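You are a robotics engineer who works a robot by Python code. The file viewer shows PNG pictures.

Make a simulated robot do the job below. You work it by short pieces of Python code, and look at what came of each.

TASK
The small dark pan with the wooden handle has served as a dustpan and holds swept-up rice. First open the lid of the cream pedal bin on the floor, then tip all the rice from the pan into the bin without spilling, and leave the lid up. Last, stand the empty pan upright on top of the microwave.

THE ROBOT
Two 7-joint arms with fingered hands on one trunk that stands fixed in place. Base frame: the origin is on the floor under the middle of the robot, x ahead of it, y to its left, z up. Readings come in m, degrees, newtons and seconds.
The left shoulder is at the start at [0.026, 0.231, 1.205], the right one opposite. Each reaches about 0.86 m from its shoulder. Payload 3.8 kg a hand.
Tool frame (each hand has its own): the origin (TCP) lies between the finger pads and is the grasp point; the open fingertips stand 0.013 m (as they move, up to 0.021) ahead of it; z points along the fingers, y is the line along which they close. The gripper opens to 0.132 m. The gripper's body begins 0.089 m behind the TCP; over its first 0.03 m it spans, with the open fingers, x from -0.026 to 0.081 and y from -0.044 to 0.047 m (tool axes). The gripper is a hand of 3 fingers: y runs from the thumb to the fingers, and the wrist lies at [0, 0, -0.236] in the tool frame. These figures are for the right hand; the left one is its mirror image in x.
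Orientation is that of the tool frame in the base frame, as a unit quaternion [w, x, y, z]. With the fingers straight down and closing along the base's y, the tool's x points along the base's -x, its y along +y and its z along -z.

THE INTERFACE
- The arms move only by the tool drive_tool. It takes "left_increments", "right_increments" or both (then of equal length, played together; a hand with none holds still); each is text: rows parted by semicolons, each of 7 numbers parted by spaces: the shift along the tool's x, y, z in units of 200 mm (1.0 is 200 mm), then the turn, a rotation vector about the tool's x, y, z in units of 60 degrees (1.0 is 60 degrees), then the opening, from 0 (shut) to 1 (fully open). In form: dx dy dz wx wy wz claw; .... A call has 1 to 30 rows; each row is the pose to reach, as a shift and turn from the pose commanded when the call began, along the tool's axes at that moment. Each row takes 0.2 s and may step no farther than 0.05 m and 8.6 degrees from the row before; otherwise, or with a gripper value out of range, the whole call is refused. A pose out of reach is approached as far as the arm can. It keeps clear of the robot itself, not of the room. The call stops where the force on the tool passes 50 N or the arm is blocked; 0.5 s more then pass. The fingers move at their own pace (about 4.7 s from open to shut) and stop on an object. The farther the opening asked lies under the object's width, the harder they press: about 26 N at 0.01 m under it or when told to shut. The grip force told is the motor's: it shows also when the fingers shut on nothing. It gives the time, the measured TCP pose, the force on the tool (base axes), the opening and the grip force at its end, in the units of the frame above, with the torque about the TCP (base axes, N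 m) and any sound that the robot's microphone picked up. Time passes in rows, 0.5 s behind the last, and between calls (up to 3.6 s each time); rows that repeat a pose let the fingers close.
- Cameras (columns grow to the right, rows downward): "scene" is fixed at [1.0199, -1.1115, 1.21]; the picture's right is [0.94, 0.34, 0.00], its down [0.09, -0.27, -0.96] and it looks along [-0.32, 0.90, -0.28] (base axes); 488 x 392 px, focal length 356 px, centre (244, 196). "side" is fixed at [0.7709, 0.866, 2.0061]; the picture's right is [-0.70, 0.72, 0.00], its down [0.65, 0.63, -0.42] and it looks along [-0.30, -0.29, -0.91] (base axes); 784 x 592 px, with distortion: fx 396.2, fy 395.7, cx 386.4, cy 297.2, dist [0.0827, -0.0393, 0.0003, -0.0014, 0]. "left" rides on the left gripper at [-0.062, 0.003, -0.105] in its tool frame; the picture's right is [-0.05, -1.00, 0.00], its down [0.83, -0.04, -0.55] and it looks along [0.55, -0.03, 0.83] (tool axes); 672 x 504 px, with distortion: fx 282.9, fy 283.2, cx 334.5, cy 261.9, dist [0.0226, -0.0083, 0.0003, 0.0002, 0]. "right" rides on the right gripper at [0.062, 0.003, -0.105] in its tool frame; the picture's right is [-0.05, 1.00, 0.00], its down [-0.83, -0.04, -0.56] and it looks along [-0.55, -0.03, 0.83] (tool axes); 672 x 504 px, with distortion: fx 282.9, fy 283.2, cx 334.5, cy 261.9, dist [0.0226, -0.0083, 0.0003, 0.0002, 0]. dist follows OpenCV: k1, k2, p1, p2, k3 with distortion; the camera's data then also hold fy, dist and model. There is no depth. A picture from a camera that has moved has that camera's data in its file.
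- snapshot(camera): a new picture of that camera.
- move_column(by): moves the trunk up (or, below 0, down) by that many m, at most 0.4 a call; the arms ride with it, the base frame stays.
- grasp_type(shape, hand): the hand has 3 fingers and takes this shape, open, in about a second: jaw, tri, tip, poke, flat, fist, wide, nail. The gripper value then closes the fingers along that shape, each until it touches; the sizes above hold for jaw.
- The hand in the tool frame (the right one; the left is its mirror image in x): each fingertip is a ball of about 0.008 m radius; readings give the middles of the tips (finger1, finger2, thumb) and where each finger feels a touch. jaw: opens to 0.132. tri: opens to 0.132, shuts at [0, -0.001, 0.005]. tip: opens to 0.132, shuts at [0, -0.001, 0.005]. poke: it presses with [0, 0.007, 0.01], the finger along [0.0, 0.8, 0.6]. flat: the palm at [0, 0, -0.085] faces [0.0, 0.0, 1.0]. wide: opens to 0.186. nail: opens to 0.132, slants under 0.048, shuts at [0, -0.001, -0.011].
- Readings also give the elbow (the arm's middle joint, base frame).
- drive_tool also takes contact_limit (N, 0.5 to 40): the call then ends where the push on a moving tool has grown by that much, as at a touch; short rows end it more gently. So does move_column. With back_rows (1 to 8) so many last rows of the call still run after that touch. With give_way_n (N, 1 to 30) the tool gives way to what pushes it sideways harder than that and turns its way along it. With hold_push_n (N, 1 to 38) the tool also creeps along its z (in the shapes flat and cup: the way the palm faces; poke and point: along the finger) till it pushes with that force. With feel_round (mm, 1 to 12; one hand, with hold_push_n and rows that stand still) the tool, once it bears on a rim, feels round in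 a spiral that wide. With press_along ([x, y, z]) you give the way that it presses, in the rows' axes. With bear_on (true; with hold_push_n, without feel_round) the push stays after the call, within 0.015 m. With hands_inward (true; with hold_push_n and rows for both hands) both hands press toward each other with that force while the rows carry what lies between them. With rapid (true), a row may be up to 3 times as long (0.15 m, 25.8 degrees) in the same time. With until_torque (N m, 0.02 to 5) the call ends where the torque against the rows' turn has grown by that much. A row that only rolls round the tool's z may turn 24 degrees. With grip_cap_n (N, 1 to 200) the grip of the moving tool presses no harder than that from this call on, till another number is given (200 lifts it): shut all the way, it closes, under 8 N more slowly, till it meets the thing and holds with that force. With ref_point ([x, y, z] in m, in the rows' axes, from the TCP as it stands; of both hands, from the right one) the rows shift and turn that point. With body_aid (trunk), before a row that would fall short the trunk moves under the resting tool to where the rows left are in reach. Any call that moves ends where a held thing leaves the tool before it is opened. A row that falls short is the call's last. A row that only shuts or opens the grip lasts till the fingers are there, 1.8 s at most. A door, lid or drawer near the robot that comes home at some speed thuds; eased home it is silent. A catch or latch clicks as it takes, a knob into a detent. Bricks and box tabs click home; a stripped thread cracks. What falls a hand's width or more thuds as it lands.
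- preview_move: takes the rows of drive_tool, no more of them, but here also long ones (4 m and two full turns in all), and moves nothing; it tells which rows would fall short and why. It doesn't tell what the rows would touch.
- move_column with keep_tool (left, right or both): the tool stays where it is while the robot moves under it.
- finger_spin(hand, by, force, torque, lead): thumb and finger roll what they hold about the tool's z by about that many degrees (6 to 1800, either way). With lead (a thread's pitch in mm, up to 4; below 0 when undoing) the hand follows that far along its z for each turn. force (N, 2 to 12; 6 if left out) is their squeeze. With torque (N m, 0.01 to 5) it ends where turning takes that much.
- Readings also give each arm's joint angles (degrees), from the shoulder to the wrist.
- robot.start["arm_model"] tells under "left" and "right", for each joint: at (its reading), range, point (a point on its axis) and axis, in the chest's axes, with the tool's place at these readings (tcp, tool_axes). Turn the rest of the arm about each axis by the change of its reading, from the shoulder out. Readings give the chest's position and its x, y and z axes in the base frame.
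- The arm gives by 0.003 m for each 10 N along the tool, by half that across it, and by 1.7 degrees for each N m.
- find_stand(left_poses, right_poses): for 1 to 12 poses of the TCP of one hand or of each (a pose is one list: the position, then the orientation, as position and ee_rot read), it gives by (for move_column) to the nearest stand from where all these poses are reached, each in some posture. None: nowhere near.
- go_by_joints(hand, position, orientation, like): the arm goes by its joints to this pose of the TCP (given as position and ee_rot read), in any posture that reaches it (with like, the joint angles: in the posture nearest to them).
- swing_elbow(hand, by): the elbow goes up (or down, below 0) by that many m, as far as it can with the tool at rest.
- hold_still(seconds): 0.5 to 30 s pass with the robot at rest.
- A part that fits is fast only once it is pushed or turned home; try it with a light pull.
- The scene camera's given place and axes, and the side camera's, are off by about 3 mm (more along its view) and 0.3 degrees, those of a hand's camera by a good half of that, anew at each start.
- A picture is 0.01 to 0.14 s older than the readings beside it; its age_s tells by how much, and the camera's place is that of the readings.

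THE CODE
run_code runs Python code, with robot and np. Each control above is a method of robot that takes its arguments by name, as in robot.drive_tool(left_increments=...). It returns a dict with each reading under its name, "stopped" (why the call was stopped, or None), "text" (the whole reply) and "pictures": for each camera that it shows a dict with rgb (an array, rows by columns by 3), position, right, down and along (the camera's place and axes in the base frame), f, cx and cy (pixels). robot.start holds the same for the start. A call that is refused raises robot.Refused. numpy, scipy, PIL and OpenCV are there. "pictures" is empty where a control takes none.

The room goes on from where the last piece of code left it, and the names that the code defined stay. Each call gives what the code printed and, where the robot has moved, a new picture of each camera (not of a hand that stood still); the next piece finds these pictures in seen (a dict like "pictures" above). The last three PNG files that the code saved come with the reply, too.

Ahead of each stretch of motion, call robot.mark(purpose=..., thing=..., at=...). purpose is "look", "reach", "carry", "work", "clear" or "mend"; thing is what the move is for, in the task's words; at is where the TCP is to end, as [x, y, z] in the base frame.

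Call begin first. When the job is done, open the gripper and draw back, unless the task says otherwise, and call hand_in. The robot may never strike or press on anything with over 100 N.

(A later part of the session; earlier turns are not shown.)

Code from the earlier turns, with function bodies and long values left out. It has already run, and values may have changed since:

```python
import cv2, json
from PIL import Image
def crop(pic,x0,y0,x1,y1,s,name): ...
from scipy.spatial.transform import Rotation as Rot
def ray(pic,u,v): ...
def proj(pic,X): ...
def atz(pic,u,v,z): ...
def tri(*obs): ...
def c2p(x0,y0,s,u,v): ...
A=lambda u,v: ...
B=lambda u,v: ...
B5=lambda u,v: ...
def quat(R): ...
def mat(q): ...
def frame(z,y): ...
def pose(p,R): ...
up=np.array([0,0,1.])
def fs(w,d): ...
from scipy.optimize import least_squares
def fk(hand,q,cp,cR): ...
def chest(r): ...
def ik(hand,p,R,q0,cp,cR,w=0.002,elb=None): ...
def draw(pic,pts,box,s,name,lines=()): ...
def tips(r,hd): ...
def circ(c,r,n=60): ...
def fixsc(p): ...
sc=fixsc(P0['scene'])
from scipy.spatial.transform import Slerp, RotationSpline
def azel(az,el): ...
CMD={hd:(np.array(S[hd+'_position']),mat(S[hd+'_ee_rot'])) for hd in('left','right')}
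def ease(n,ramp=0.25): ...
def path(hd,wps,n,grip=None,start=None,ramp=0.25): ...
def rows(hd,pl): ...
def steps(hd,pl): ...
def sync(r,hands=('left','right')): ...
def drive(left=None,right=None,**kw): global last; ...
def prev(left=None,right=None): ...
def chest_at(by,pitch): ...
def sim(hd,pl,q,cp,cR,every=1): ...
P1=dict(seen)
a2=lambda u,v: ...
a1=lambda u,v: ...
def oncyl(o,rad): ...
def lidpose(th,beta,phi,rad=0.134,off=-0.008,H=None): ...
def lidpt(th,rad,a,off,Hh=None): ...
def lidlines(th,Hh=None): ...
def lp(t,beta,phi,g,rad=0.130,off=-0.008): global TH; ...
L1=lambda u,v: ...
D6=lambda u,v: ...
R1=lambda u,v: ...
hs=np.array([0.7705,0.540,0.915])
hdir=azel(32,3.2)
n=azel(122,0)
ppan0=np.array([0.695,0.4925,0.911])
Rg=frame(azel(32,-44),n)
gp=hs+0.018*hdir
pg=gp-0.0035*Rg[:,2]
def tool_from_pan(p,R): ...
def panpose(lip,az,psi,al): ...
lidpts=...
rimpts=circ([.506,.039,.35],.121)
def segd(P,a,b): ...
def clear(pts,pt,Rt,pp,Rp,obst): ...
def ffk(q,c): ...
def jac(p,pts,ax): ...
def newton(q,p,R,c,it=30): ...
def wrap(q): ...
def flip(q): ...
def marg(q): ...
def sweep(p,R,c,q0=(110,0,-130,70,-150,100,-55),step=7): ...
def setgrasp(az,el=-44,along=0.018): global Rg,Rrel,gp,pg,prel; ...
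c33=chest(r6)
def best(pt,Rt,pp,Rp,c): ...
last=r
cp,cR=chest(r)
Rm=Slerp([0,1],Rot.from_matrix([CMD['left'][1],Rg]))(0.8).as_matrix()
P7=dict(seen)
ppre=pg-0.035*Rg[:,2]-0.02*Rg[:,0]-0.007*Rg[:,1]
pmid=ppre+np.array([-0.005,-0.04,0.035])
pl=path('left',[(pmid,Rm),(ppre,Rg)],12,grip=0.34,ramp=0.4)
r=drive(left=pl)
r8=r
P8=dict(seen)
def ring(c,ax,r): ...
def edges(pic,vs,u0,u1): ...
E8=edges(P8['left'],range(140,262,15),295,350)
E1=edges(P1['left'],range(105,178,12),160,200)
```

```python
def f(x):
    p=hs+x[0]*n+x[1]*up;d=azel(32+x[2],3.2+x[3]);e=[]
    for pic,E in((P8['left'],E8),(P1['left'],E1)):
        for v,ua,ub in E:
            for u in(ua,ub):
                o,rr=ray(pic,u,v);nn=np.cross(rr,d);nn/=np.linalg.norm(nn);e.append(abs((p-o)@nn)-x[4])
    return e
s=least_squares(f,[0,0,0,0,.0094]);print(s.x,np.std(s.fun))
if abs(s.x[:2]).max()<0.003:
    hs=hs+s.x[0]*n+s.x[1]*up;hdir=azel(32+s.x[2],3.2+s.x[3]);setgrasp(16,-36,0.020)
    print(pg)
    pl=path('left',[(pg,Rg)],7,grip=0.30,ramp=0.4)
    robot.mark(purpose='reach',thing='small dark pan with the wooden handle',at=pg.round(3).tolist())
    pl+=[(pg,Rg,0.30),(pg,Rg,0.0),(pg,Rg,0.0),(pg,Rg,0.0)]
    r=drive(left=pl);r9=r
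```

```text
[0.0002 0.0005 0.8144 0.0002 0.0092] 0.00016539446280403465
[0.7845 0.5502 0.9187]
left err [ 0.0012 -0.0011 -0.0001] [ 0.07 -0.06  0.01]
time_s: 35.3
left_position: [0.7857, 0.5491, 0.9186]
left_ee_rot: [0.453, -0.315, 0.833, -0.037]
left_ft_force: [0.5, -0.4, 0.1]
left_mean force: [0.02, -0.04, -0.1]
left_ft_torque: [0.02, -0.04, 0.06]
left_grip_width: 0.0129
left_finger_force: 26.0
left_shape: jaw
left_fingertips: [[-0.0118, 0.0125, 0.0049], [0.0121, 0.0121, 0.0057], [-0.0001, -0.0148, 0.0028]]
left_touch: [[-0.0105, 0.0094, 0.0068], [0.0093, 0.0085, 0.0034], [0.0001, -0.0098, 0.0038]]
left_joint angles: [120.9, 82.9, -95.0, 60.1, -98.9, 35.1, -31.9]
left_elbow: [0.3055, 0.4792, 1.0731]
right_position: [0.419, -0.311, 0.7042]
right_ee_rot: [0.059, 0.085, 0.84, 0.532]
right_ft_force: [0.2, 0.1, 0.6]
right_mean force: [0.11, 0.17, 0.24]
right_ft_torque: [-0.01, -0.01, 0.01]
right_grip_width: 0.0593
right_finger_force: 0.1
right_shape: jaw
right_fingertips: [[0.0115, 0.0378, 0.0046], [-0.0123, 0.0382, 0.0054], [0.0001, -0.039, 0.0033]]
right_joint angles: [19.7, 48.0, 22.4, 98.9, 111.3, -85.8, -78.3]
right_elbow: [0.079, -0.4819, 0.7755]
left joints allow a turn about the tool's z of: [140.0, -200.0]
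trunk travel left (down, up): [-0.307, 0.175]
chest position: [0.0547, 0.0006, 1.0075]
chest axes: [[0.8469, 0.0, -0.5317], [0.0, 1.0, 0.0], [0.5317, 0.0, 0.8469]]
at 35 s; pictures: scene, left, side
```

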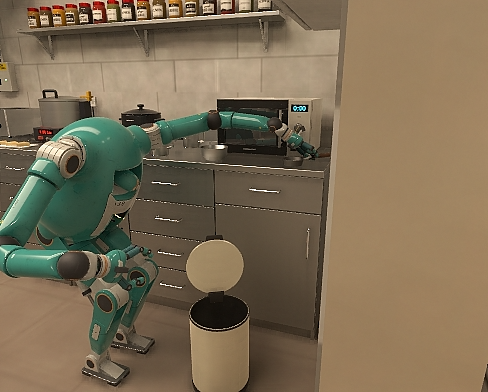

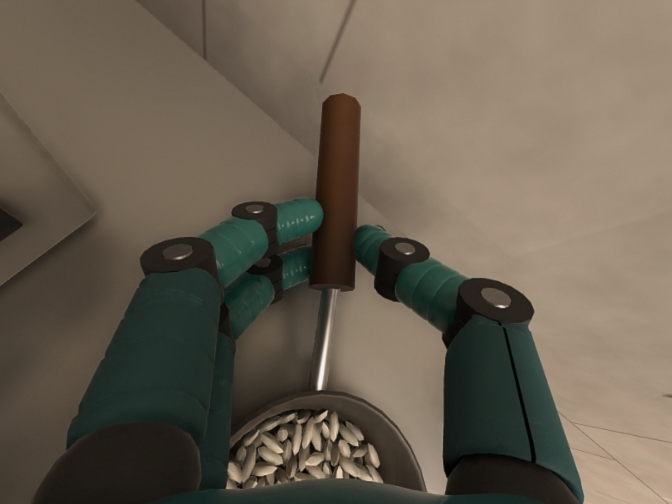

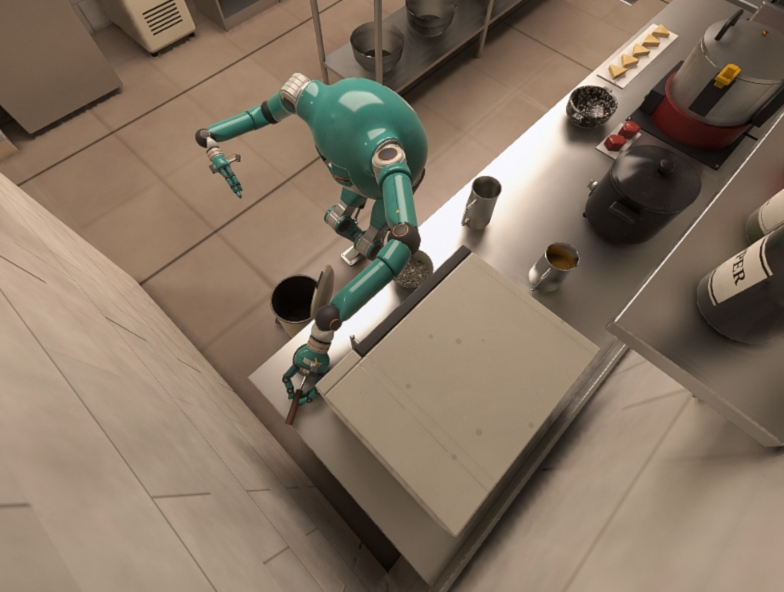

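```python
P9=dict(seen)
robot.mark(purpose='carry',thing='small dark pan with the rice',at=[0.62,-0.02,0.60])
pl=path('left',[(pg+[0,-0.002,0.018],Rg),(pg+[-0.003,-0.015,0.04],Rg)],8,ramp=0.5)
r=drive(left=pl);r10=r
pic=r['pictures'].get('left') or robot.snapshot(camera='left')['pictures']['left']
Image.fromarray(np.hstack([P9['left']['rgb'][60:,200:460],pic['rgb'][60:,200:460]])).resize((1040,888)).save('a.png')
```

```text
left err [ 0.0002  0.0004 -0.0002] [-0.14 -0.27  0.04]
time_s: 37.4
left_position: [0.7817, 0.5356, 0.9585]
left_ee_rot: [0.454, -0.316, 0.832, -0.039]
left_ft_force: [0.1, 0.6, -3.5]
left_ft_torque: [0.1, -0.19, -0.02]
left_grip_width: 0.0128
left_finger_force: 26.2
left_shape: jaw
left_fingertips: [[-0.0118, 0.0125, 0.0049], [0.0119, 0.0133, 0.0057], [-0.0001, -0.0148, 0.0028]]
left_touch: [[-0.0098, 0.009, 0.0057], [0.0098, 0.0092, 0.0034], [0.0003, -0.0085, 0.0046]]
left_joint angles: [125.2, 83.9, -93.4, 62.2, -100.0, 40.6, -31.7]
left_elbow: [0.3, 0.4755, 1.0883]
right_position: [0.4191, -0.3109, 0.7042]
right_ee_rot: [0.059, 0.085, 0.84, 0.532]
right_ft_force: [-0.1, -0.4, -0.1]
right_ft_torque: [0.0, -0.02, -0.01]
right_grip_width: 0.0593
right_finger_force: 0.1
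right_shape: jaw
right_fingertips: [[0.0115, 0.0378, 0.0046], [-0.0123, 0.0382, 0.0054], [0.0001, -0.039, 0.0033]]
right_joint angles: [19.7, 48.0, 22.4, 98.9, 111.3, -85.8, -78.3]
right_elbow: [0.079, -0.4819, 0.7755]
left joints allow a turn about the tool's z of: [140.0, -200.0]
trunk travel left (down, up): [-0.307, 0.175]
chest position: [0.0549, 0.0008, 1.0075]
chest axes: [[0.8468, -0.0001, -0.5319], [0.0, 1.0, -0.0002], [0.5319, 0.0001, 0.8468]]
at 38 s; pictures: scene, left, side, a.png
```

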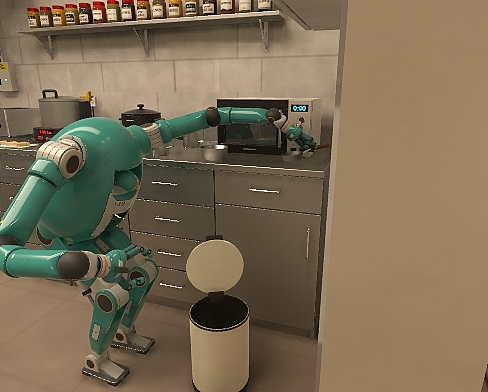

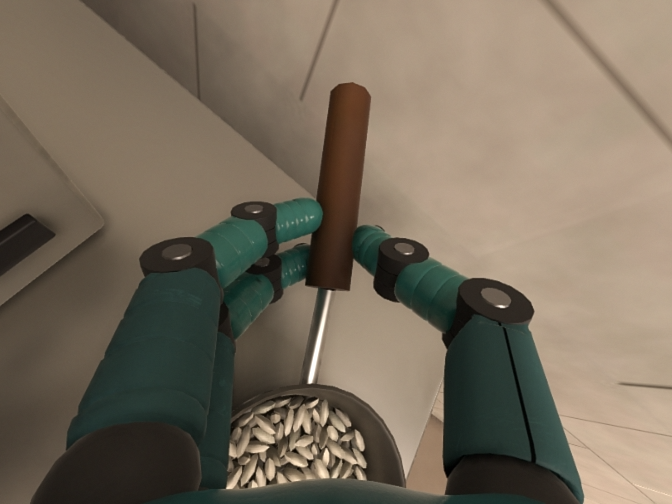

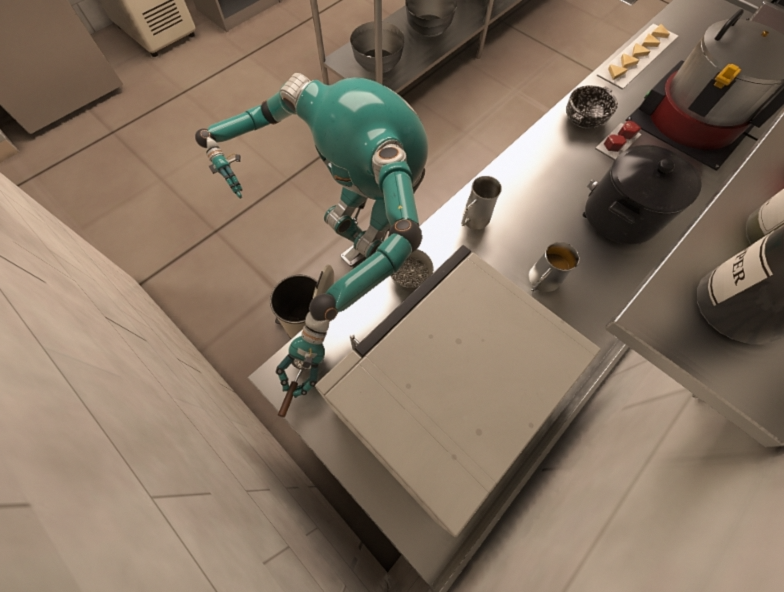

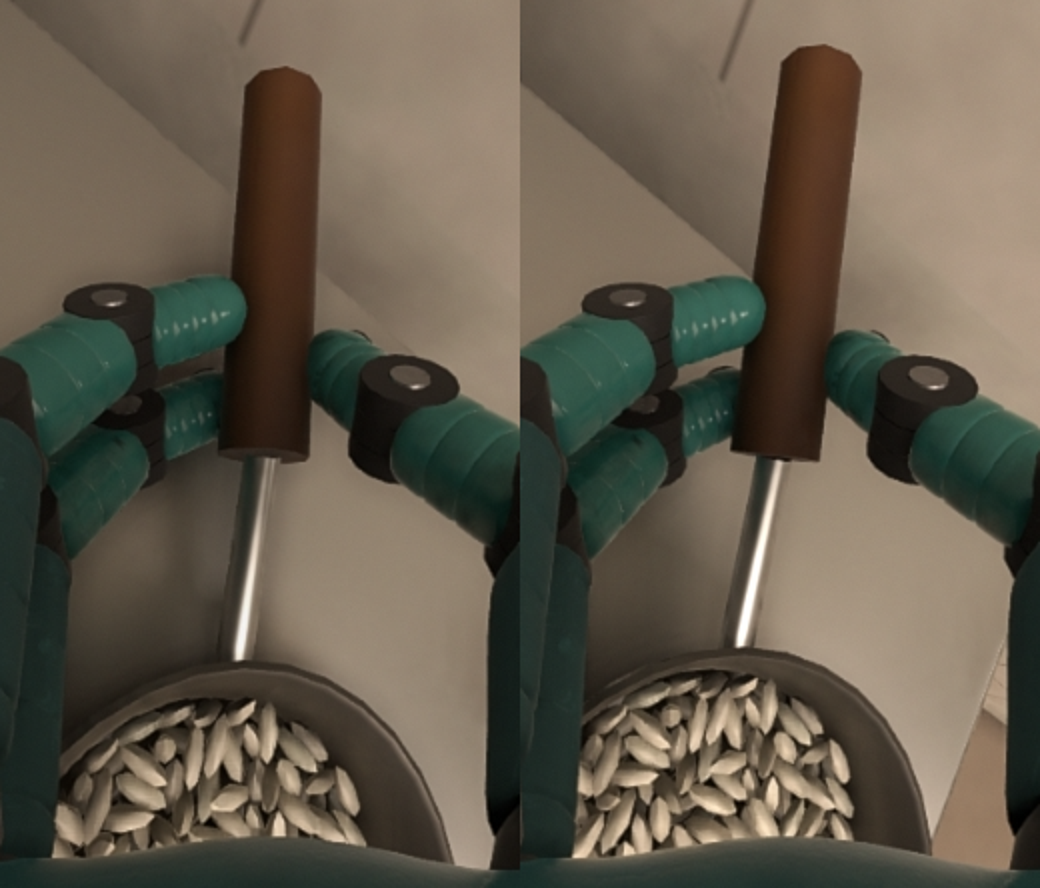

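```python
P10=dict(seen)
from scipy.ndimage import map_coordinates, gaussian_filter
Rpan0=np.column_stack([azel(32.8,0),azel(122.8,0),up])
def sample(img,uv): return map_coordinates(img,[uv[...,1],uv[...,0]],order=1,mode='nearest')
def hmask(pic):
    im=gaussian_filter(pic['rgb'].astype(float),(.8,.8,0));f=(im[...,0]-im[...,1])/(im.sum(2)+1)
    m=(f>0.105).astype(np.uint8);k,lab,st,ce=cv2.connectedComponentsWithStats(m)
    i=np.bincount(lab[190:250,322:352].ravel(),minlength=2)[1:].argmax()+1;return lab==i
def hinfo(pic):
    m=hmask(pic);v,u=np.nonzero(m);v0=v.min();return v0,u[v==v0+25].mean().round(1),v.max(),u[v==v.max()-12].mean().round(1),m.sum()
print(hinfo(P9['left']),hinfo(pic),hinfo(P10['left']))
rs=robot.snapshot(camera='left');print(rs['text'][:200]);print(hinfo(rs['pictures']['left']))
crop(P9['left'],200,360,460,504,4,'a.png');crop(P10['left'],200,360,460,504,4,'b.png');crop(P8['left'],190,330,450,504,4,'c.png')
```

```text
(np.int64(94), np.float64(340.5), np.int64(287), np.float64(333.0), np.int64(7107)) (np.int64(83), np.float64(348.5), np.int64(289), np.float64(329.5), np.int64(7962)) (np.int64(83), np.float64(348.5), np.int64(289), np.float64(329.5), np.int64(7945))
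taken
(np.int64(83), np.float64(348.5), np.int64(289), np.float64(329.5), np.int64(7985))
at 38 s; pictures: a.png, b.png, c.png
```

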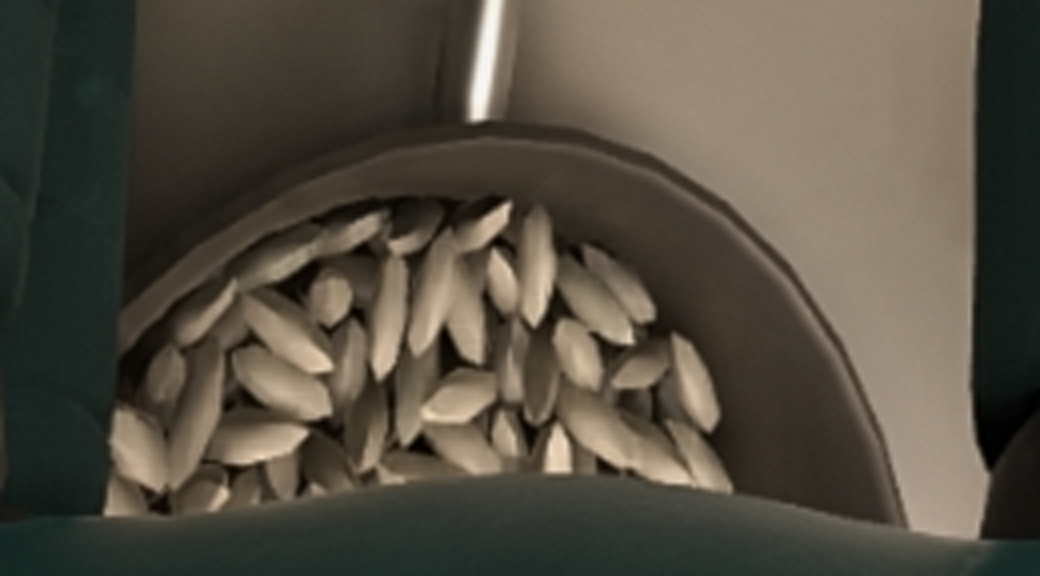

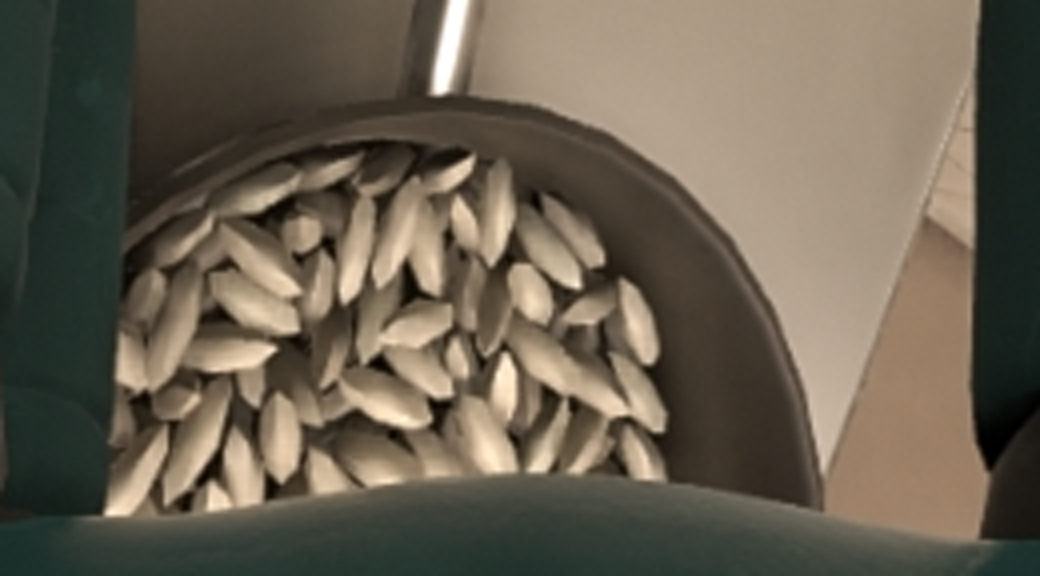

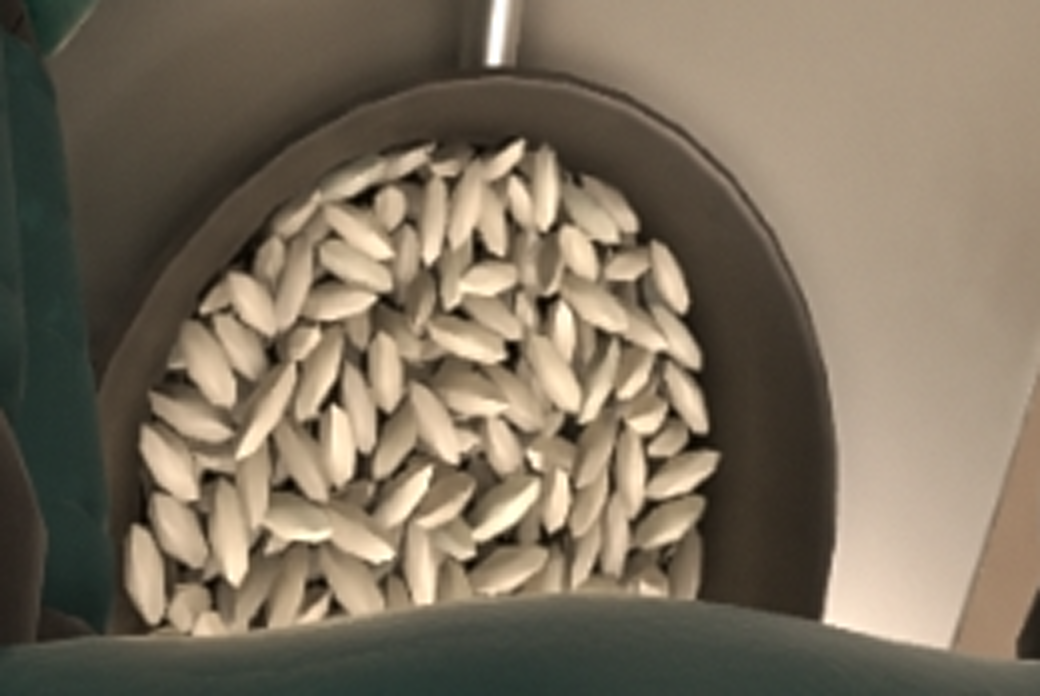

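```python
def pts_of(x0,y0,s,L): return [c2p(x0,y0,s,*p) for p in L]
rim8=pts_of(190,330,4,[(490,66),(600,84),(700,143),(780,245),(828,390),(836,500),(824,615),(370,92),(250,172),(150,285)])
rim9=pts_of(200,360,4,[(480,120),(580,132),(680,175),(790,265),(865,395),(905,520),(350,148),(240,210)])
rim10=pts_of(200,360,4,[(445,95),(540,106),(640,155),(730,238),(795,360),(822,490),(310,115),(200,163)])
def f(x):
    return [np.linalg.norm(atz(pic,*uv,x[2])[:2]-x[:2])-x[3] for pic,L in((P8['left'],rim8),(P9['left'],rim9)) for uv in L]+[(x[3]-.0492)*2]
s=least_squares(f,[.695,.492,.911,.049]);print(s.x,np.std(s.fun));ppan0=s.x[:3].copy();RP=s.x[3]
HS=Rpan0.T@(hs-ppan0);HD=Rpan0.T@hdir;GP=Rpan0.T@(gp-ppan0);print(HS,HD,GP)
def fitpan(pic,r,rim,extra=()):
    pt,Rt=np.array(r['left_position']),mat(r['left_ee_rot'])
    m=hmask(pic);v,u=np.nonzero(m);v0,v1=v.min(),v.max()
    E=[(vv,u[v==vv].min()-.5,u[v==vv].max()+.5) for vv in list(range(v0+22,192,12))]
    R0=Rt@(Rg.T@Rpan0);g0=pt+Rt@[0,0,.0035]
    def P(x):
        R=R0@Rot.from_rotvec(x[:3]).as_matrix();return g0+x[3:]-R@GP,R
    def f(x):
        p,R=P(x);e=[];a=p+R@HS;d=R@HD
        for vv,ua,ub in E:
            for uu in(ua,ub):
                o,rr=ray(pic,uu,vv);nn=np.cross(rr,d);nn/=np.linalg.norm(nn);e.append(abs((a-o)@nn)-.0092)
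        e.append((proj(pic,ring(a+.0905*d,d,.0092))[:,1].min()-(v0-.5))*.001)
        for pc,L in((pic,rim),)+tuple(extra):
          for uv in L:
            o,rr=ray(pc,*uv);X=o+rr*((p-o)@R[:,2])/(rr@R[:,2]);e.append(np.linalg.norm(X-p)-RP)
        return np.r_[e,x[3:]*0.5,x[0]*0.002]
    s=least_squares(f,np.zeros(6));p,R=P(s.x)
    print('turn in hand (roll,pitch,yaw)',np.degrees(s.x[:3]).round(1),'shift',s.x[3:],'rms %.4f'%np.std(s.fun),'centre',p,'normal',R[:,2])
    return p,R,R.T@(pt-p),R.T@Rt
fitpan(P9['left'],r9,rim9)
pp,Rp,prel,Rrel=fitpan(P10['left'],r10,rim10)
def panlines(p,R): return [p+circ([0,0,0],RP)@R.T,p+circ([0,0,-.03],.04)@R.T,ring(p+R@HS,R@HD,.0092),ring(p+R@(HS+.0905*HD),R@HD,.0092)]
draw(fixsc(P10['scene']),[],(260,110,340,180),12,'a.png',panlines(pp,Rp))
draw(P10['left'],[],(180,60,480,504),2,'b.png',panlines(pp,Rp))
```

```text
[0.6957 0.491  0.9055 0.0495] 0.0006787506060372827
[0.0894 0.0008 0.0099] [0.9984 0.0003 0.0558] [0.1094 0.0008 0.0111]
turn in hand (roll,pitch,yaw) [ 0.5  0.5 -0.7] shift [-0.0008  0.0012 -0.0005] rms 0.0002 centre [0.6953 0.4923 0.9059] normal [ 0.0115 -0.0034  0.9999]
turn in hand (roll,pitch,yaw) [-1.1 -6.1 -2.6] shift [-0.0006  0.0004 -0.0004] rms 0.0002 centre [0.6915 0.4816 0.9332] normal [-0.1048 -0.0362  0.9938]
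at 38 s; pictures: a.png, b.png
```

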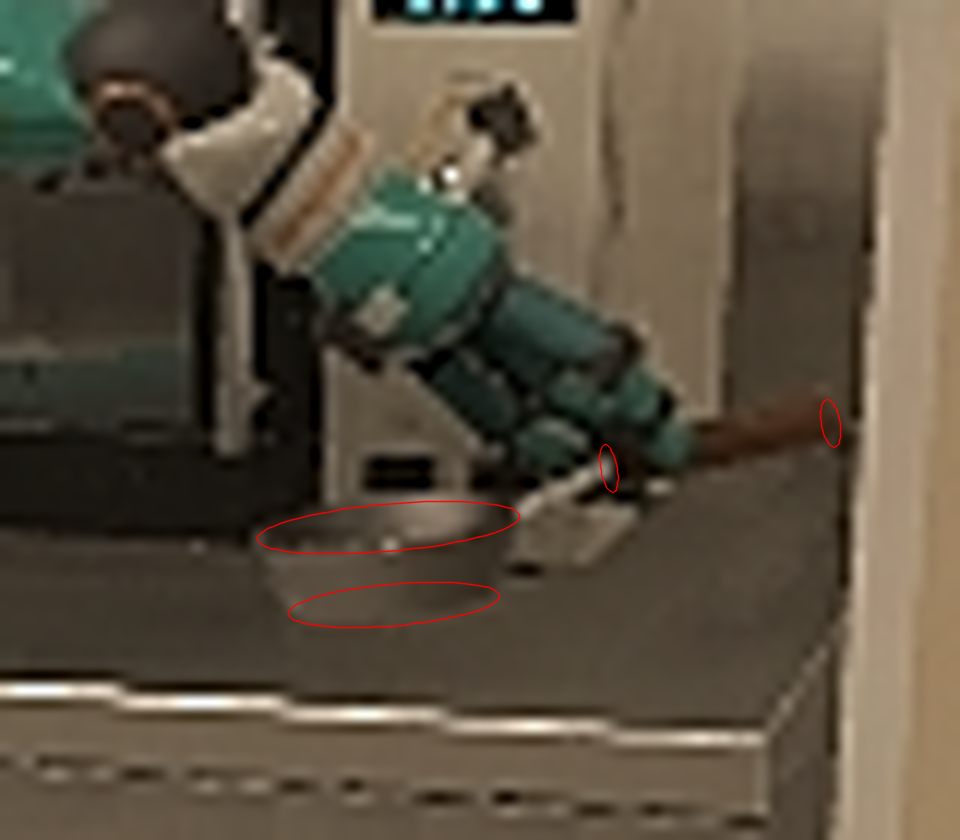

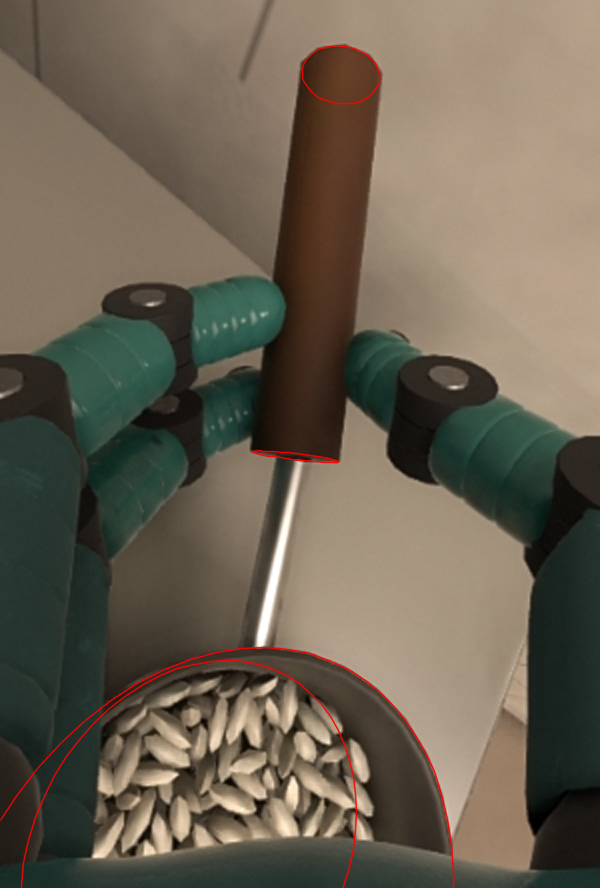

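```python
cpts=np.array([[x,0.397,z] for x in np.arange(-.1,.85,.02) for z in(.88,.85)]+[[x,0.41,z] for x in np.arange(-.1,.85,.03) for z in np.arange(.4,.85,.04)]+[[x,0.375,.78] for x in np.arange(.5,.67,.02)]+[[x,y,.88] for x in np.arange(-.1,.85,.03) for y in np.arange(.42,.6,.03)]+list(circ([.294,.506,.943],.07,20)))
def fsim(pl,q,c,every=2):
    q=np.array(q,float)
    for i,a in enumerate(pl):
        q2,pts,J=newton(q,a[0],a[1],c)
        if q2 is None: print(i,'unreach');continue
        q=q2;Rp=a[1]@Rrel.T;pp=a[0]-Rp@prel
        if i%every==0 or i==len(pl)-1:
            o=[]
            for ob in(cpts,lidpts,rimpts):
                d=clear(pts,a[0],a[1],pp,Rp,ob);k=min(d,key=d.get);o.append('%s %.3f'%(k,d[k]))
            print(i,q.round(0),'pan',pp.round(2),'elb',pts[3].round(2),'wr',pts[5].round(2),'| counter',o[0],'| lid',o[1],'| rim',o[2])
    return q
def lvl(p,az): return tool_from_pan(np.array(p,float),Rot.from_euler('z',az,degrees=True).as_matrix())
AZ=-30;PSI=-84
wps=[lvl([.695,.42,.965],26),lvl([.69,.27,.965],12),lvl([.655,.07,.90],-10),lvl([.59,.01,.78],-24),tool_from_pan(*panpose([.528,.0,.66],AZ,PSI,0))]
pl=path('left',wps,28,ramp=0.3)
c16=chest(last)
prev(left=pl);q=fsim(pl,last['left_joint angles'],c16)
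c31=chest_at(-.31,41.2);print(c31[0],c33[0])
pr=[tool_from_pan(*panpose(l,AZ,PSI,al)) for l,al in(([.528,0,.51],0),([.526,.02,.48],20),([.524,.04,.46],40),([.52,.045,.455],60),([.52,.045,.455],80),([.52,.045,.455],100),([.52,.045,.46],115),([.52,.045,.465],130))]
q=fsim(pr,q,c31,1)
```

```text
L (np.float64(0.0445), np.float64(3.49))
every row is in reach
left fingertips at the last pose, as now bent (base frame): [[0.659, -0.002, 0.674], [0.642, 0.0, 0.658], [0.637, -0.023, 0.677]]
0 [ 126.   84.  -93.   63. -100.   41.  -32.] pan [0.69 0.48 0.93] elb [0.3  0.48 1.09] wr [0.6  0.48 1.1 ] | counter pan -0.005 | lid pan 0.431 | rim pan 0.625
2 [127.  82. -93.  62. -98.  44. -33.] pan [0.69 0.46 0.94] elb [0.31 0.47 1.09] wr [0.6  0.47 1.11] | counter pan 0.006 | lid pan 0.429 | rim pan 0.626
4 [129.  79. -92.  60. -95.  49. -36.] pan [0.7  0.43 0.96] elb [0.32 0.46 1.1 ] wr [0.62 0.44 1.13] | counter pan 0.022 | lid pan 0.423 | rim pan 0.627
6 [131.  77. -92.  64. -96.  51. -34.] pan [0.69 0.38 0.96] elb [0.33 0.45 1.11] wr [0.62 0.4  1.14] | counter pan 0.024 | lid pan 0.401 | rim pan 0.611
8 [132.  74. -92.  70. -97.  51. -30.] pan [0.69 0.32 0.96] elb [0.34 0.44 1.11] wr [0.62 0.34 1.14] | counter pan 0.058 | lid pan 0.375 | rim pan 0.589
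10 [133.  69. -91.  73. -98.  51. -28.] pan [0.69 0.25 0.96] elb [0.35 0.41 1.11] wr [0.62 0.28 1.14] | counter up 0.105 | lid pan 0.356 | rim pan 0.572
12 [ 133.   64.  -91.   76. -100.   50.  -26.] pan [0.68 0.18 0.95] elb [0.37 0.39 1.11] wr [0.62 0.22 1.12] | counter up 0.113 | lid pan 0.335 | rim pan 0.547
14 [ 132.   58.  -91.   78. -102.   47.  -23.] pan [0.67 0.11 0.93] elb [0.39 0.36 1.1 ] wr [0.61 0.16 1.1 ] | counter up 0.121 | lid pan 0.314 | rim pan 0.516
16 [ 130.   53.  -91.   80. -104.   43.  -22.] pan [0.65 0.06 0.89] elb [0.4  0.34 1.09] wr [0.6  0.12 1.07] | counter up 0.125 | lid pan 0.294 | rim pan 0.483
18 [ 127.   50.  -93.   85. -112.   39.  -16.] pan [0.62 0.02 0.84] elb [0.41 0.33 1.07] wr [0.57 0.08 1.01] | counter up 0.121 | lid pan 0.256 | rim pan 0.427
20 [ 121.   49.  -94.   91. -123.   34.  -11.] pan [0.59 0.01 0.77] elb [0.41 0.33 1.03] wr [0.55 0.08 0.95] | counter up 0.105 | lid pan 0.206 | rim pan 0.364
22 [ 114.   49.  -94.   93. -133.   32.   -7.] pan [0.57 0.02 0.72] elb [0.41 0.34 1.  ] wr [0.53 0.09 0.89] | counter up 0.080 | lid pan 0.163 | rim pan 0.314
24 [ 109.   50.  -94.   94. -139.   29.   -6.] pan [0.55 0.03 0.68] elb [0.4  0.35 0.98] wr [0.52 0.1  0.86] | counter up 0.052 | lid pan 0.132 | rim pan 0.279
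26 [ 106.   50.  -94.   94. -142.   28.   -5.] pan [0.55 0.04 0.66] elb [0.4  0.36 0.96] wr [0.52 0.11 0.83] | counter up 0.037 | lid pan 0.116 | rim pan 0.260
27 [ 106.   50.  -94.   94. -143.   27.   -5.] pan [0.55 0.04 0.66] elb [0.4  0.36 0.96] wr [0.52 0.12 0.83] | counter up 0.035 | lid pan 0.114 | rim pan 0.258
[0.0832 0.     0.8816] [0.0942 0.0005 0.8395]
0 [ 108.   54.  -89.   99. -150.   32.   -4.] pan [0.55 0.04 0.51] elb [0.41 0.37 0.8 ] wr [0.52 0.12 0.68] | counter up -0.015 | lid hand 0.047 | rim pan 0.117
1 [ 111.   48.  -94.  101. -156.   51.   -7.] pan [0.54 0.06 0.5 ] elb [0.43 0.34 0.8 ] wr [0.49 0.08 0.68] | counter up 0.016 | lid fore 0.052 | rim pan 0.104
2 [ 114.   41. -100.  100. -160.   70.  -12.] pan [0.54 0.07 0.49] elb [0.44 0.3  0.8 ] wr [0.46 0.03 0.66] | counter up 0.047 | lid fore 0.052 | rim pan 0.097
3 [ 116.   29. -106.   95. -160.   87.  -17.] pan [0.53 0.07 0.5 ] elb [0.44 0.23 0.79] wr [ 0.43 -0.02  0.63] | counter up 0.100 | lid fore 0.057 | rim pan 0.109
4 [ 116.   16. -113.   83. -160.   98.  -25.] pan [0.52 0.05 0.5 ] elb [0.43 0.16 0.77] wr [ 0.41 -0.07  0.58] | counter up 0.108 | lid fore 0.063 | rim hand 0.103
5 [ 112.    4. -122.   66. -160.  105.  -35.] pan [0.52 0.04 0.5 ] elb [0.39 0.11 0.74] wr [ 0.39 -0.1   0.52] | counter up 0.108 | lid fore 0.065 | rim hand 0.088
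6 [ 107.   -5. -130.   50. -162.  106.  -44.] pan [0.51 0.03 0.5 ] elb [0.36 0.08 0.71] wr [ 0.39 -0.11  0.48] | counter up 0.107 | lid up 0.063 | rim hand 0.072
7 [  96.  -14. -141.   25. -166.  101.  -56.] pan [0.51 0.02 0.5 ] elb [0.3  0.06 0.66] wr [ 0.39 -0.11  0.43] | counter up 0.106 | lid fore 0.062 | rim hand 0.038
at 38 s; pictures: scene, side
```

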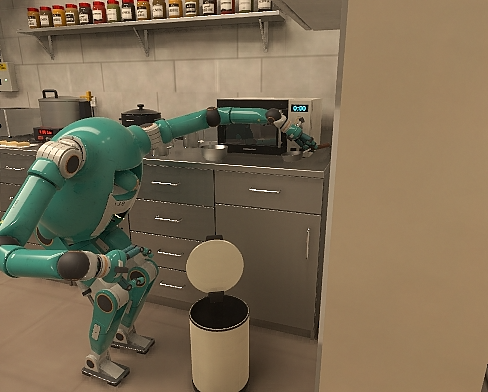

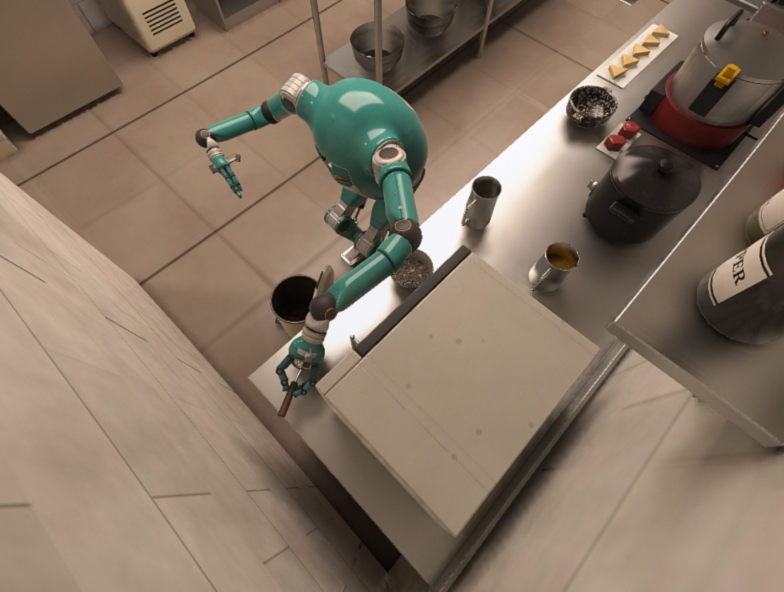

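```python
wps=[lvl([.695,.42,.965],26),lvl([.69,.27,.965],12),lvl([.655,.07,.90],-10),lvl([.59,-.005,.78],-24),lvl([.54,-.015,.635],AZ)]
pl=path('left',wps,30,ramp=0.3)
r=prev(left=pl);q=fsim(pl,last['left_joint angles'],c16,6)
if r['text'].startswith('every row'):
    robot.mark(purpose='carry',thing='small dark pan with the rice',at=(pl[-1][0]-[0,0,.14]).round(3).tolist())
    r=drive(left=pl);r11=r
    pic=r['pictures'].get('left') or robot.snapshot(camera='left')['pictures']['left'];print(hinfo(pic))
```

```text
L (np.float64(0.0425), np.float64(3.38))
every row is in reach
left fingertips at the last pose, as now bent (base frame): [[0.651, -0.061, 0.649], [0.634, -0.059, 0.633], [0.629, -0.083, 0.652]]
0 [ 126.   84.  -93.   63. -100.   41.  -32.] pan [0.69 0.48 0.93] elb [0.3  0.48 1.09] wr [0.6  0.48 1.1 ] | counter pan -0.006 | lid pan 0.431 | rim pan 0.625
6 [131.  77. -92.  63. -95.  51. -35.] pan [0.69 0.39 0.96] elb [0.32 0.45 1.1 ] wr [0.62 0.41 1.14] | counter pan 0.023 | lid pan 0.406 | rim pan 0.615
12 [133.  66. -91.  75. -99.  50. -27.] pan [0.68 0.2  0.96] elb [0.36 0.4  1.11] wr [0.62 0.24 1.13] | counter up 0.111 | lid pan 0.341 | rim pan 0.555
18 [ 129.   51.  -92.   83. -108.   41.  -19.] pan [0.63 0.03 0.86] elb [0.41 0.33 1.08] wr [0.59 0.09 1.04] | counter up 0.125 | lid pan 0.276 | rim pan 0.453
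24 [ 112.   43.  -94.   90. -138.   33.   -3.] pan [ 0.56 -0.02  0.69] elb [0.42 0.31 0.98] wr [0.52 0.05 0.87] | counter up 0.076 | lid pan 0.177 | rim pan 0.285
29 [ 104.   40.  -93.   88. -147.   31.   -1.] pan [ 0.54 -0.02  0.64] elb [0.41 0.31 0.93] wr [0.51 0.06 0.81] | counter up 0.050 | lid pan 0.158 | rim pan 0.229
left err [ 0.0001 -0.0009  0.0021] [-0.24 -0.16  0.31]
time_s: 44.4
left_position: [0.6334, -0.0688, 0.6508]
left_ee_rot: [0.333, 0.144, 0.902, -0.236]
left_ft_force: [0.8, 0.0, -3.5]
left_ft_torque: [-0.13, -0.22, -0.02]
left_grip_width: 0.0128
left_finger_force: 26.0
left_shape: jaw
left_fingertips: [[-0.0118, 0.0125, 0.0049], [0.0119, 0.0133, 0.0057], [-0.0001, -0.0148, 0.0028]]
left_touch: [[-0.0105, 0.0091, 0.0062], [0.0112, 0.009, 0.0033], [0.0005, -0.008, 0.0044]]
left_joint angles: [103.9, 40.0, -92.5, 87.4, -148.0, 30.5, -0.7]
left_elbow: [0.4066, 0.3061, 0.9336]
right_position: [0.419, -0.3109, 0.7043]
right_ee_rot: [0.059, 0.085, 0.84, 0.532]
right_ft_force: [0.4, 0.1, 0.1]
right_ft_torque: [0.02, 0.01, 0.02]
right_grip_width: 0.0593
right_finger_force: 0.1
right_shape: jaw
right_fingertips: [[0.0115, 0.0378, 0.0046], [-0.0123, 0.0382, 0.0054], [0.0001, -0.039, 0.0033]]
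right_joint angles: [19.7, 47.9, 22.4, 98.8, 111.2, -85.8, -78.4]
right_elbow: [0.079, -0.4819, 0.7755]
left joints allow a turn about the tool's z of: [210.0, -260.0]
trunk travel left (down, up): [-0.307, 0.175]
chest position: [0.0547, 0.0006, 1.0082]
chest axes: [[0.8473, 0.0, -0.5311], [0.0, 1.0, 0.0], [0.5311, 0.0, 0.8473]]
(np.int64(82), np.float64(347.5), np.int64(289), np.float64(330.5), np.int64(7852))
at 45 s; pictures: scene, left, side
```

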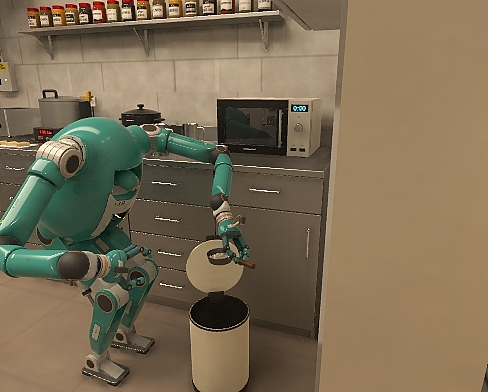

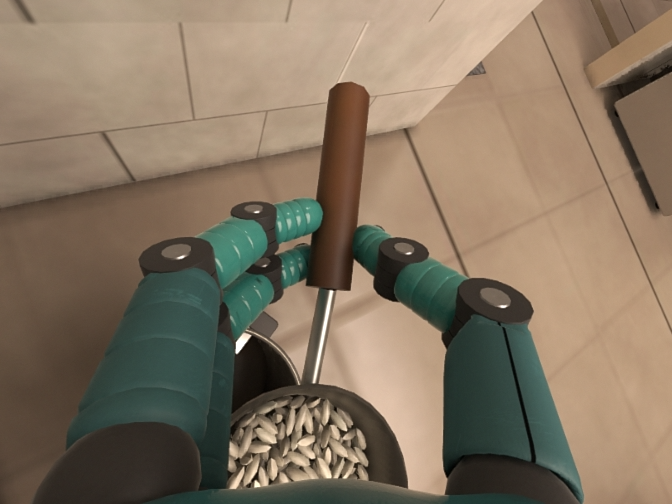

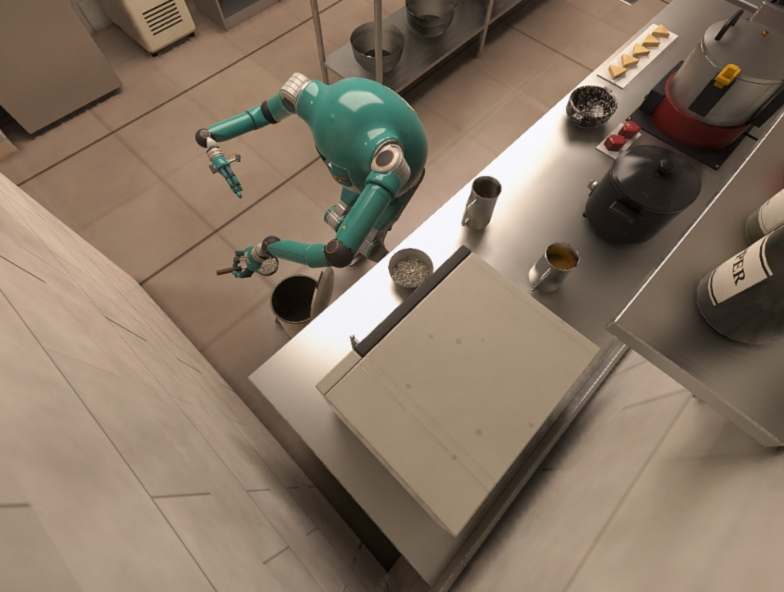

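```python
P11=dict(seen)
r=robot.swing_elbow(hand='left',by=0.055);last=r
print(r['left_elbow'],r['left_joint angles'],r['left_position'],r['stopped'])
q=fsim([(CMD['left'][0]-[0,0,.07],CMD['left'][1])],r['left_joint angles'],chest_at(-.245,37))
q=fsim([(CMD['left'][0]-[0,0,.16],CMD['left'][1])],q,chest_at(-.34,41.7))
pr=[tool_from_pan(*panpose(l,AZ,PSI,al)) for l,al in(([.522,-.03,.47],10),([.522,.0,.465],20),([.522,.03,.46],30),([.522,.04,.46],40),([.52,.045,.455],60),([.52,.045,.455],80),([.52,.045,.455],100),([.52,.045,.46],115),([.52,.045,.465],130))]
q=fsim(pr,q,chest_at(-.34,41.7),1)
```

```text
[0.4202, 0.28, 0.985] [116.1, 37.4, -111.0, 87.2, -158.9, 24.3, 25.5] [0.6333, -0.0688, 0.6504] None
0 [ 120.   40. -110.   91. -160.   27.   25.] pan [ 0.54 -0.02  0.57] elb [0.43 0.29 0.91] wr [0.51 0.06 0.74] | counter up 0.062 | lid hand 0.118 | rim pan 0.161
0 [ 124.   43. -109.   96. -161.   31.   24.] pan [ 0.54 -0.02  0.48] elb [0.45 0.29 0.82] wr [0.51 0.06 0.65] | counter up 0.046 | lid fore 0.055 | rim pan 0.077
0 [ 129.   42. -115.   99. -158.   38.   21.] pan [0.54 0.01 0.48] elb [0.45 0.29 0.84] wr [0.5  0.06 0.66] | counter up 0.055 | lid fore 0.066 | rim pan 0.090
1 [ 132.   41. -119.  102. -156.   46.   17.] pan [0.54 0.04 0.48] elb [0.46 0.28 0.86] wr [0.48 0.06 0.66] | counter up 0.064 | lid hand 0.068 | rim pan 0.097
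2 [ 135.   39. -123.  105. -154.   54.   14.] pan [0.54 0.07 0.48] elb [0.46 0.27 0.87] wr [0.47 0.05 0.66] | counter up 0.076 | lid hand 0.063 | rim pan 0.093
3 [ 137.   34. -126.  105. -150.   62.   11.] pan [0.54 0.07 0.49] elb [0.46 0.24 0.88] wr [0.46 0.03 0.66] | counter up 0.107 | lid pan 0.067 | rim pan 0.098
4 [ 138.   20. -130.   99. -142.   77.    3.] pan [0.53 0.07 0.5 ] elb [0.45 0.16 0.86] wr [ 0.43 -0.02  0.63] | counter up 0.110 | lid pan 0.069 | rim pan 0.109
5 [ 136.    7. -134.   88. -135.   89.   -7.] pan [0.52 0.05 0.5 ] elb [0.43 0.09 0.83] wr [ 0.41 -0.07  0.58] | counter up 0.110 | lid pan 0.080 | rim hand 0.103
6 [ 130.   -6. -142.   73. -131.   97.  -19.] pan [0.52 0.04 0.5 ] elb [0.39 0.05 0.78] wr [ 0.39 -0.1   0.52] | counter up 0.109 | lid pan 0.089 | rim hand 0.088
7 [ 123.  -13. -150.   60. -131.  102.  -30.] pan [0.51 0.03 0.5 ] elb [0.36 0.03 0.74] wr [ 0.39 -0.11  0.48] | counter up 0.108 | lid pan 0.097 | rim hand 0.072
8 [ 112.  -17. -162.   44. -134.  105.  -44.] pan [0.51 0.02 0.5 ] elb [0.33 0.03 0.69] wr [ 0.39 -0.11  0.43] | counter up 0.107 | lid fore 0.090 | rim hand 0.038
at 46 s; pictures: scene, side
```

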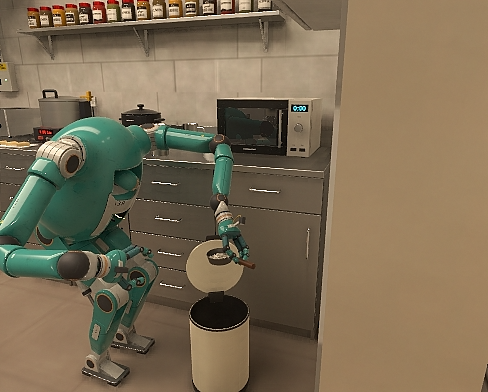

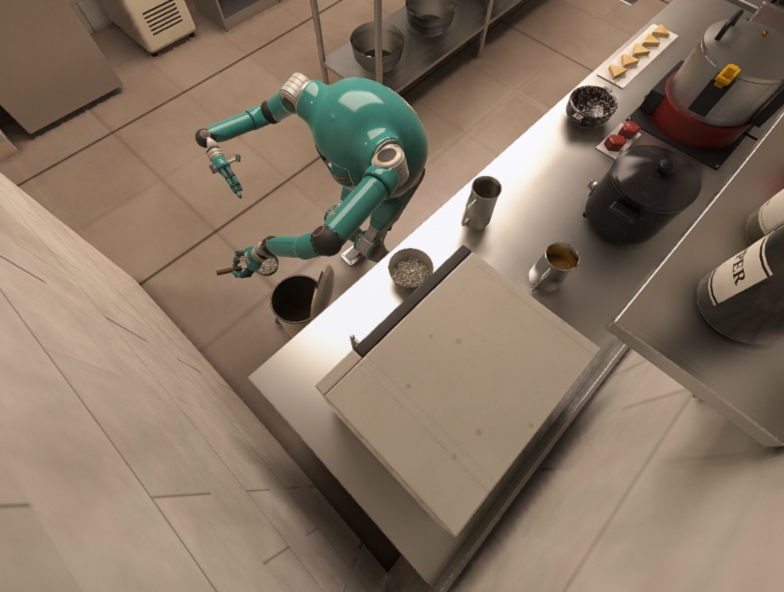

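```python
r=robot.move_column(by=-0.08);last=r
print(r['left_elbow'],r['left_joint angles'],r['left_position'],r['left_ee_rot'],r['stopped'])
if r['left_elbow'][1]<0.305 and not r['stopped']:
    r=robot.move_column(by=-0.08);last=r
print(r['text']);sync(r)
```

```text
[0.3843, 0.3227, 0.7706] [89.9, 38.9, -66.4, 90.7, -145.9, 43.2, -24.9] [0.6328, -0.068, 0.5707] [0.33, 0.145, 0.902, -0.236] None
time_s: 47.8
left_position: [0.6328, -0.068, 0.5707]
left_ee_rot: [0.33, 0.145, 0.902, -0.236]
left_ft_force: [0.0, 0.0, -2.5]
left_ft_torque: [-0.07, -0.19, 0.0]
left_grip_width: 0.013
left_finger_force: 25.9
left_shape: jaw
left_fingertips: [[-0.0118, 0.0125, 0.0049], [0.0119, 0.0133, 0.0057], [-0.0001, -0.0148, 0.0028]]
left_touch: [[-0.0097, 0.01, 0.0058], [0.0099, 0.0084, 0.003], [-0.0006, -0.0093, 0.0039]]
left_joint angles: [89.9, 38.9, -66.4, 90.7, -145.9, 43.2, -24.9]
left_elbow: [0.3843, 0.3227, 0.7706]
right_position: [0.4191, -0.3111, 0.6243]
right_ee_rot: [0.059, 0.087, 0.84, 0.532]
right_ft_force: [-0.4, 0.6, 0.3]
right_ft_torque: [0.02, -0.01, -0.02]
right_grip_width: 0.0593
right_finger_force: 0.0
right_shape: jaw
right_fingertips: [[0.0115, 0.0378, 0.0046], [-0.0123, 0.0382, 0.0054], [0.0001, -0.039, 0.0033]]
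right_joint angles: [21.8, 45.5, 26.9, 101.0, 109.6, -88.4, -77.6]
right_elbow: [0.0822, -0.473, 0.6903]
trunk travel left (down, up): [-0.227, 0.255]
chest position: [0.0677, -0.0002, 0.932]
chest axes: [[0.8021, 0.0, -0.5972], [0.0, 1.0, 0.0], [0.5972, 0.0, 0.8021]]
at 48 s; pictures: scene, right, left, side
```

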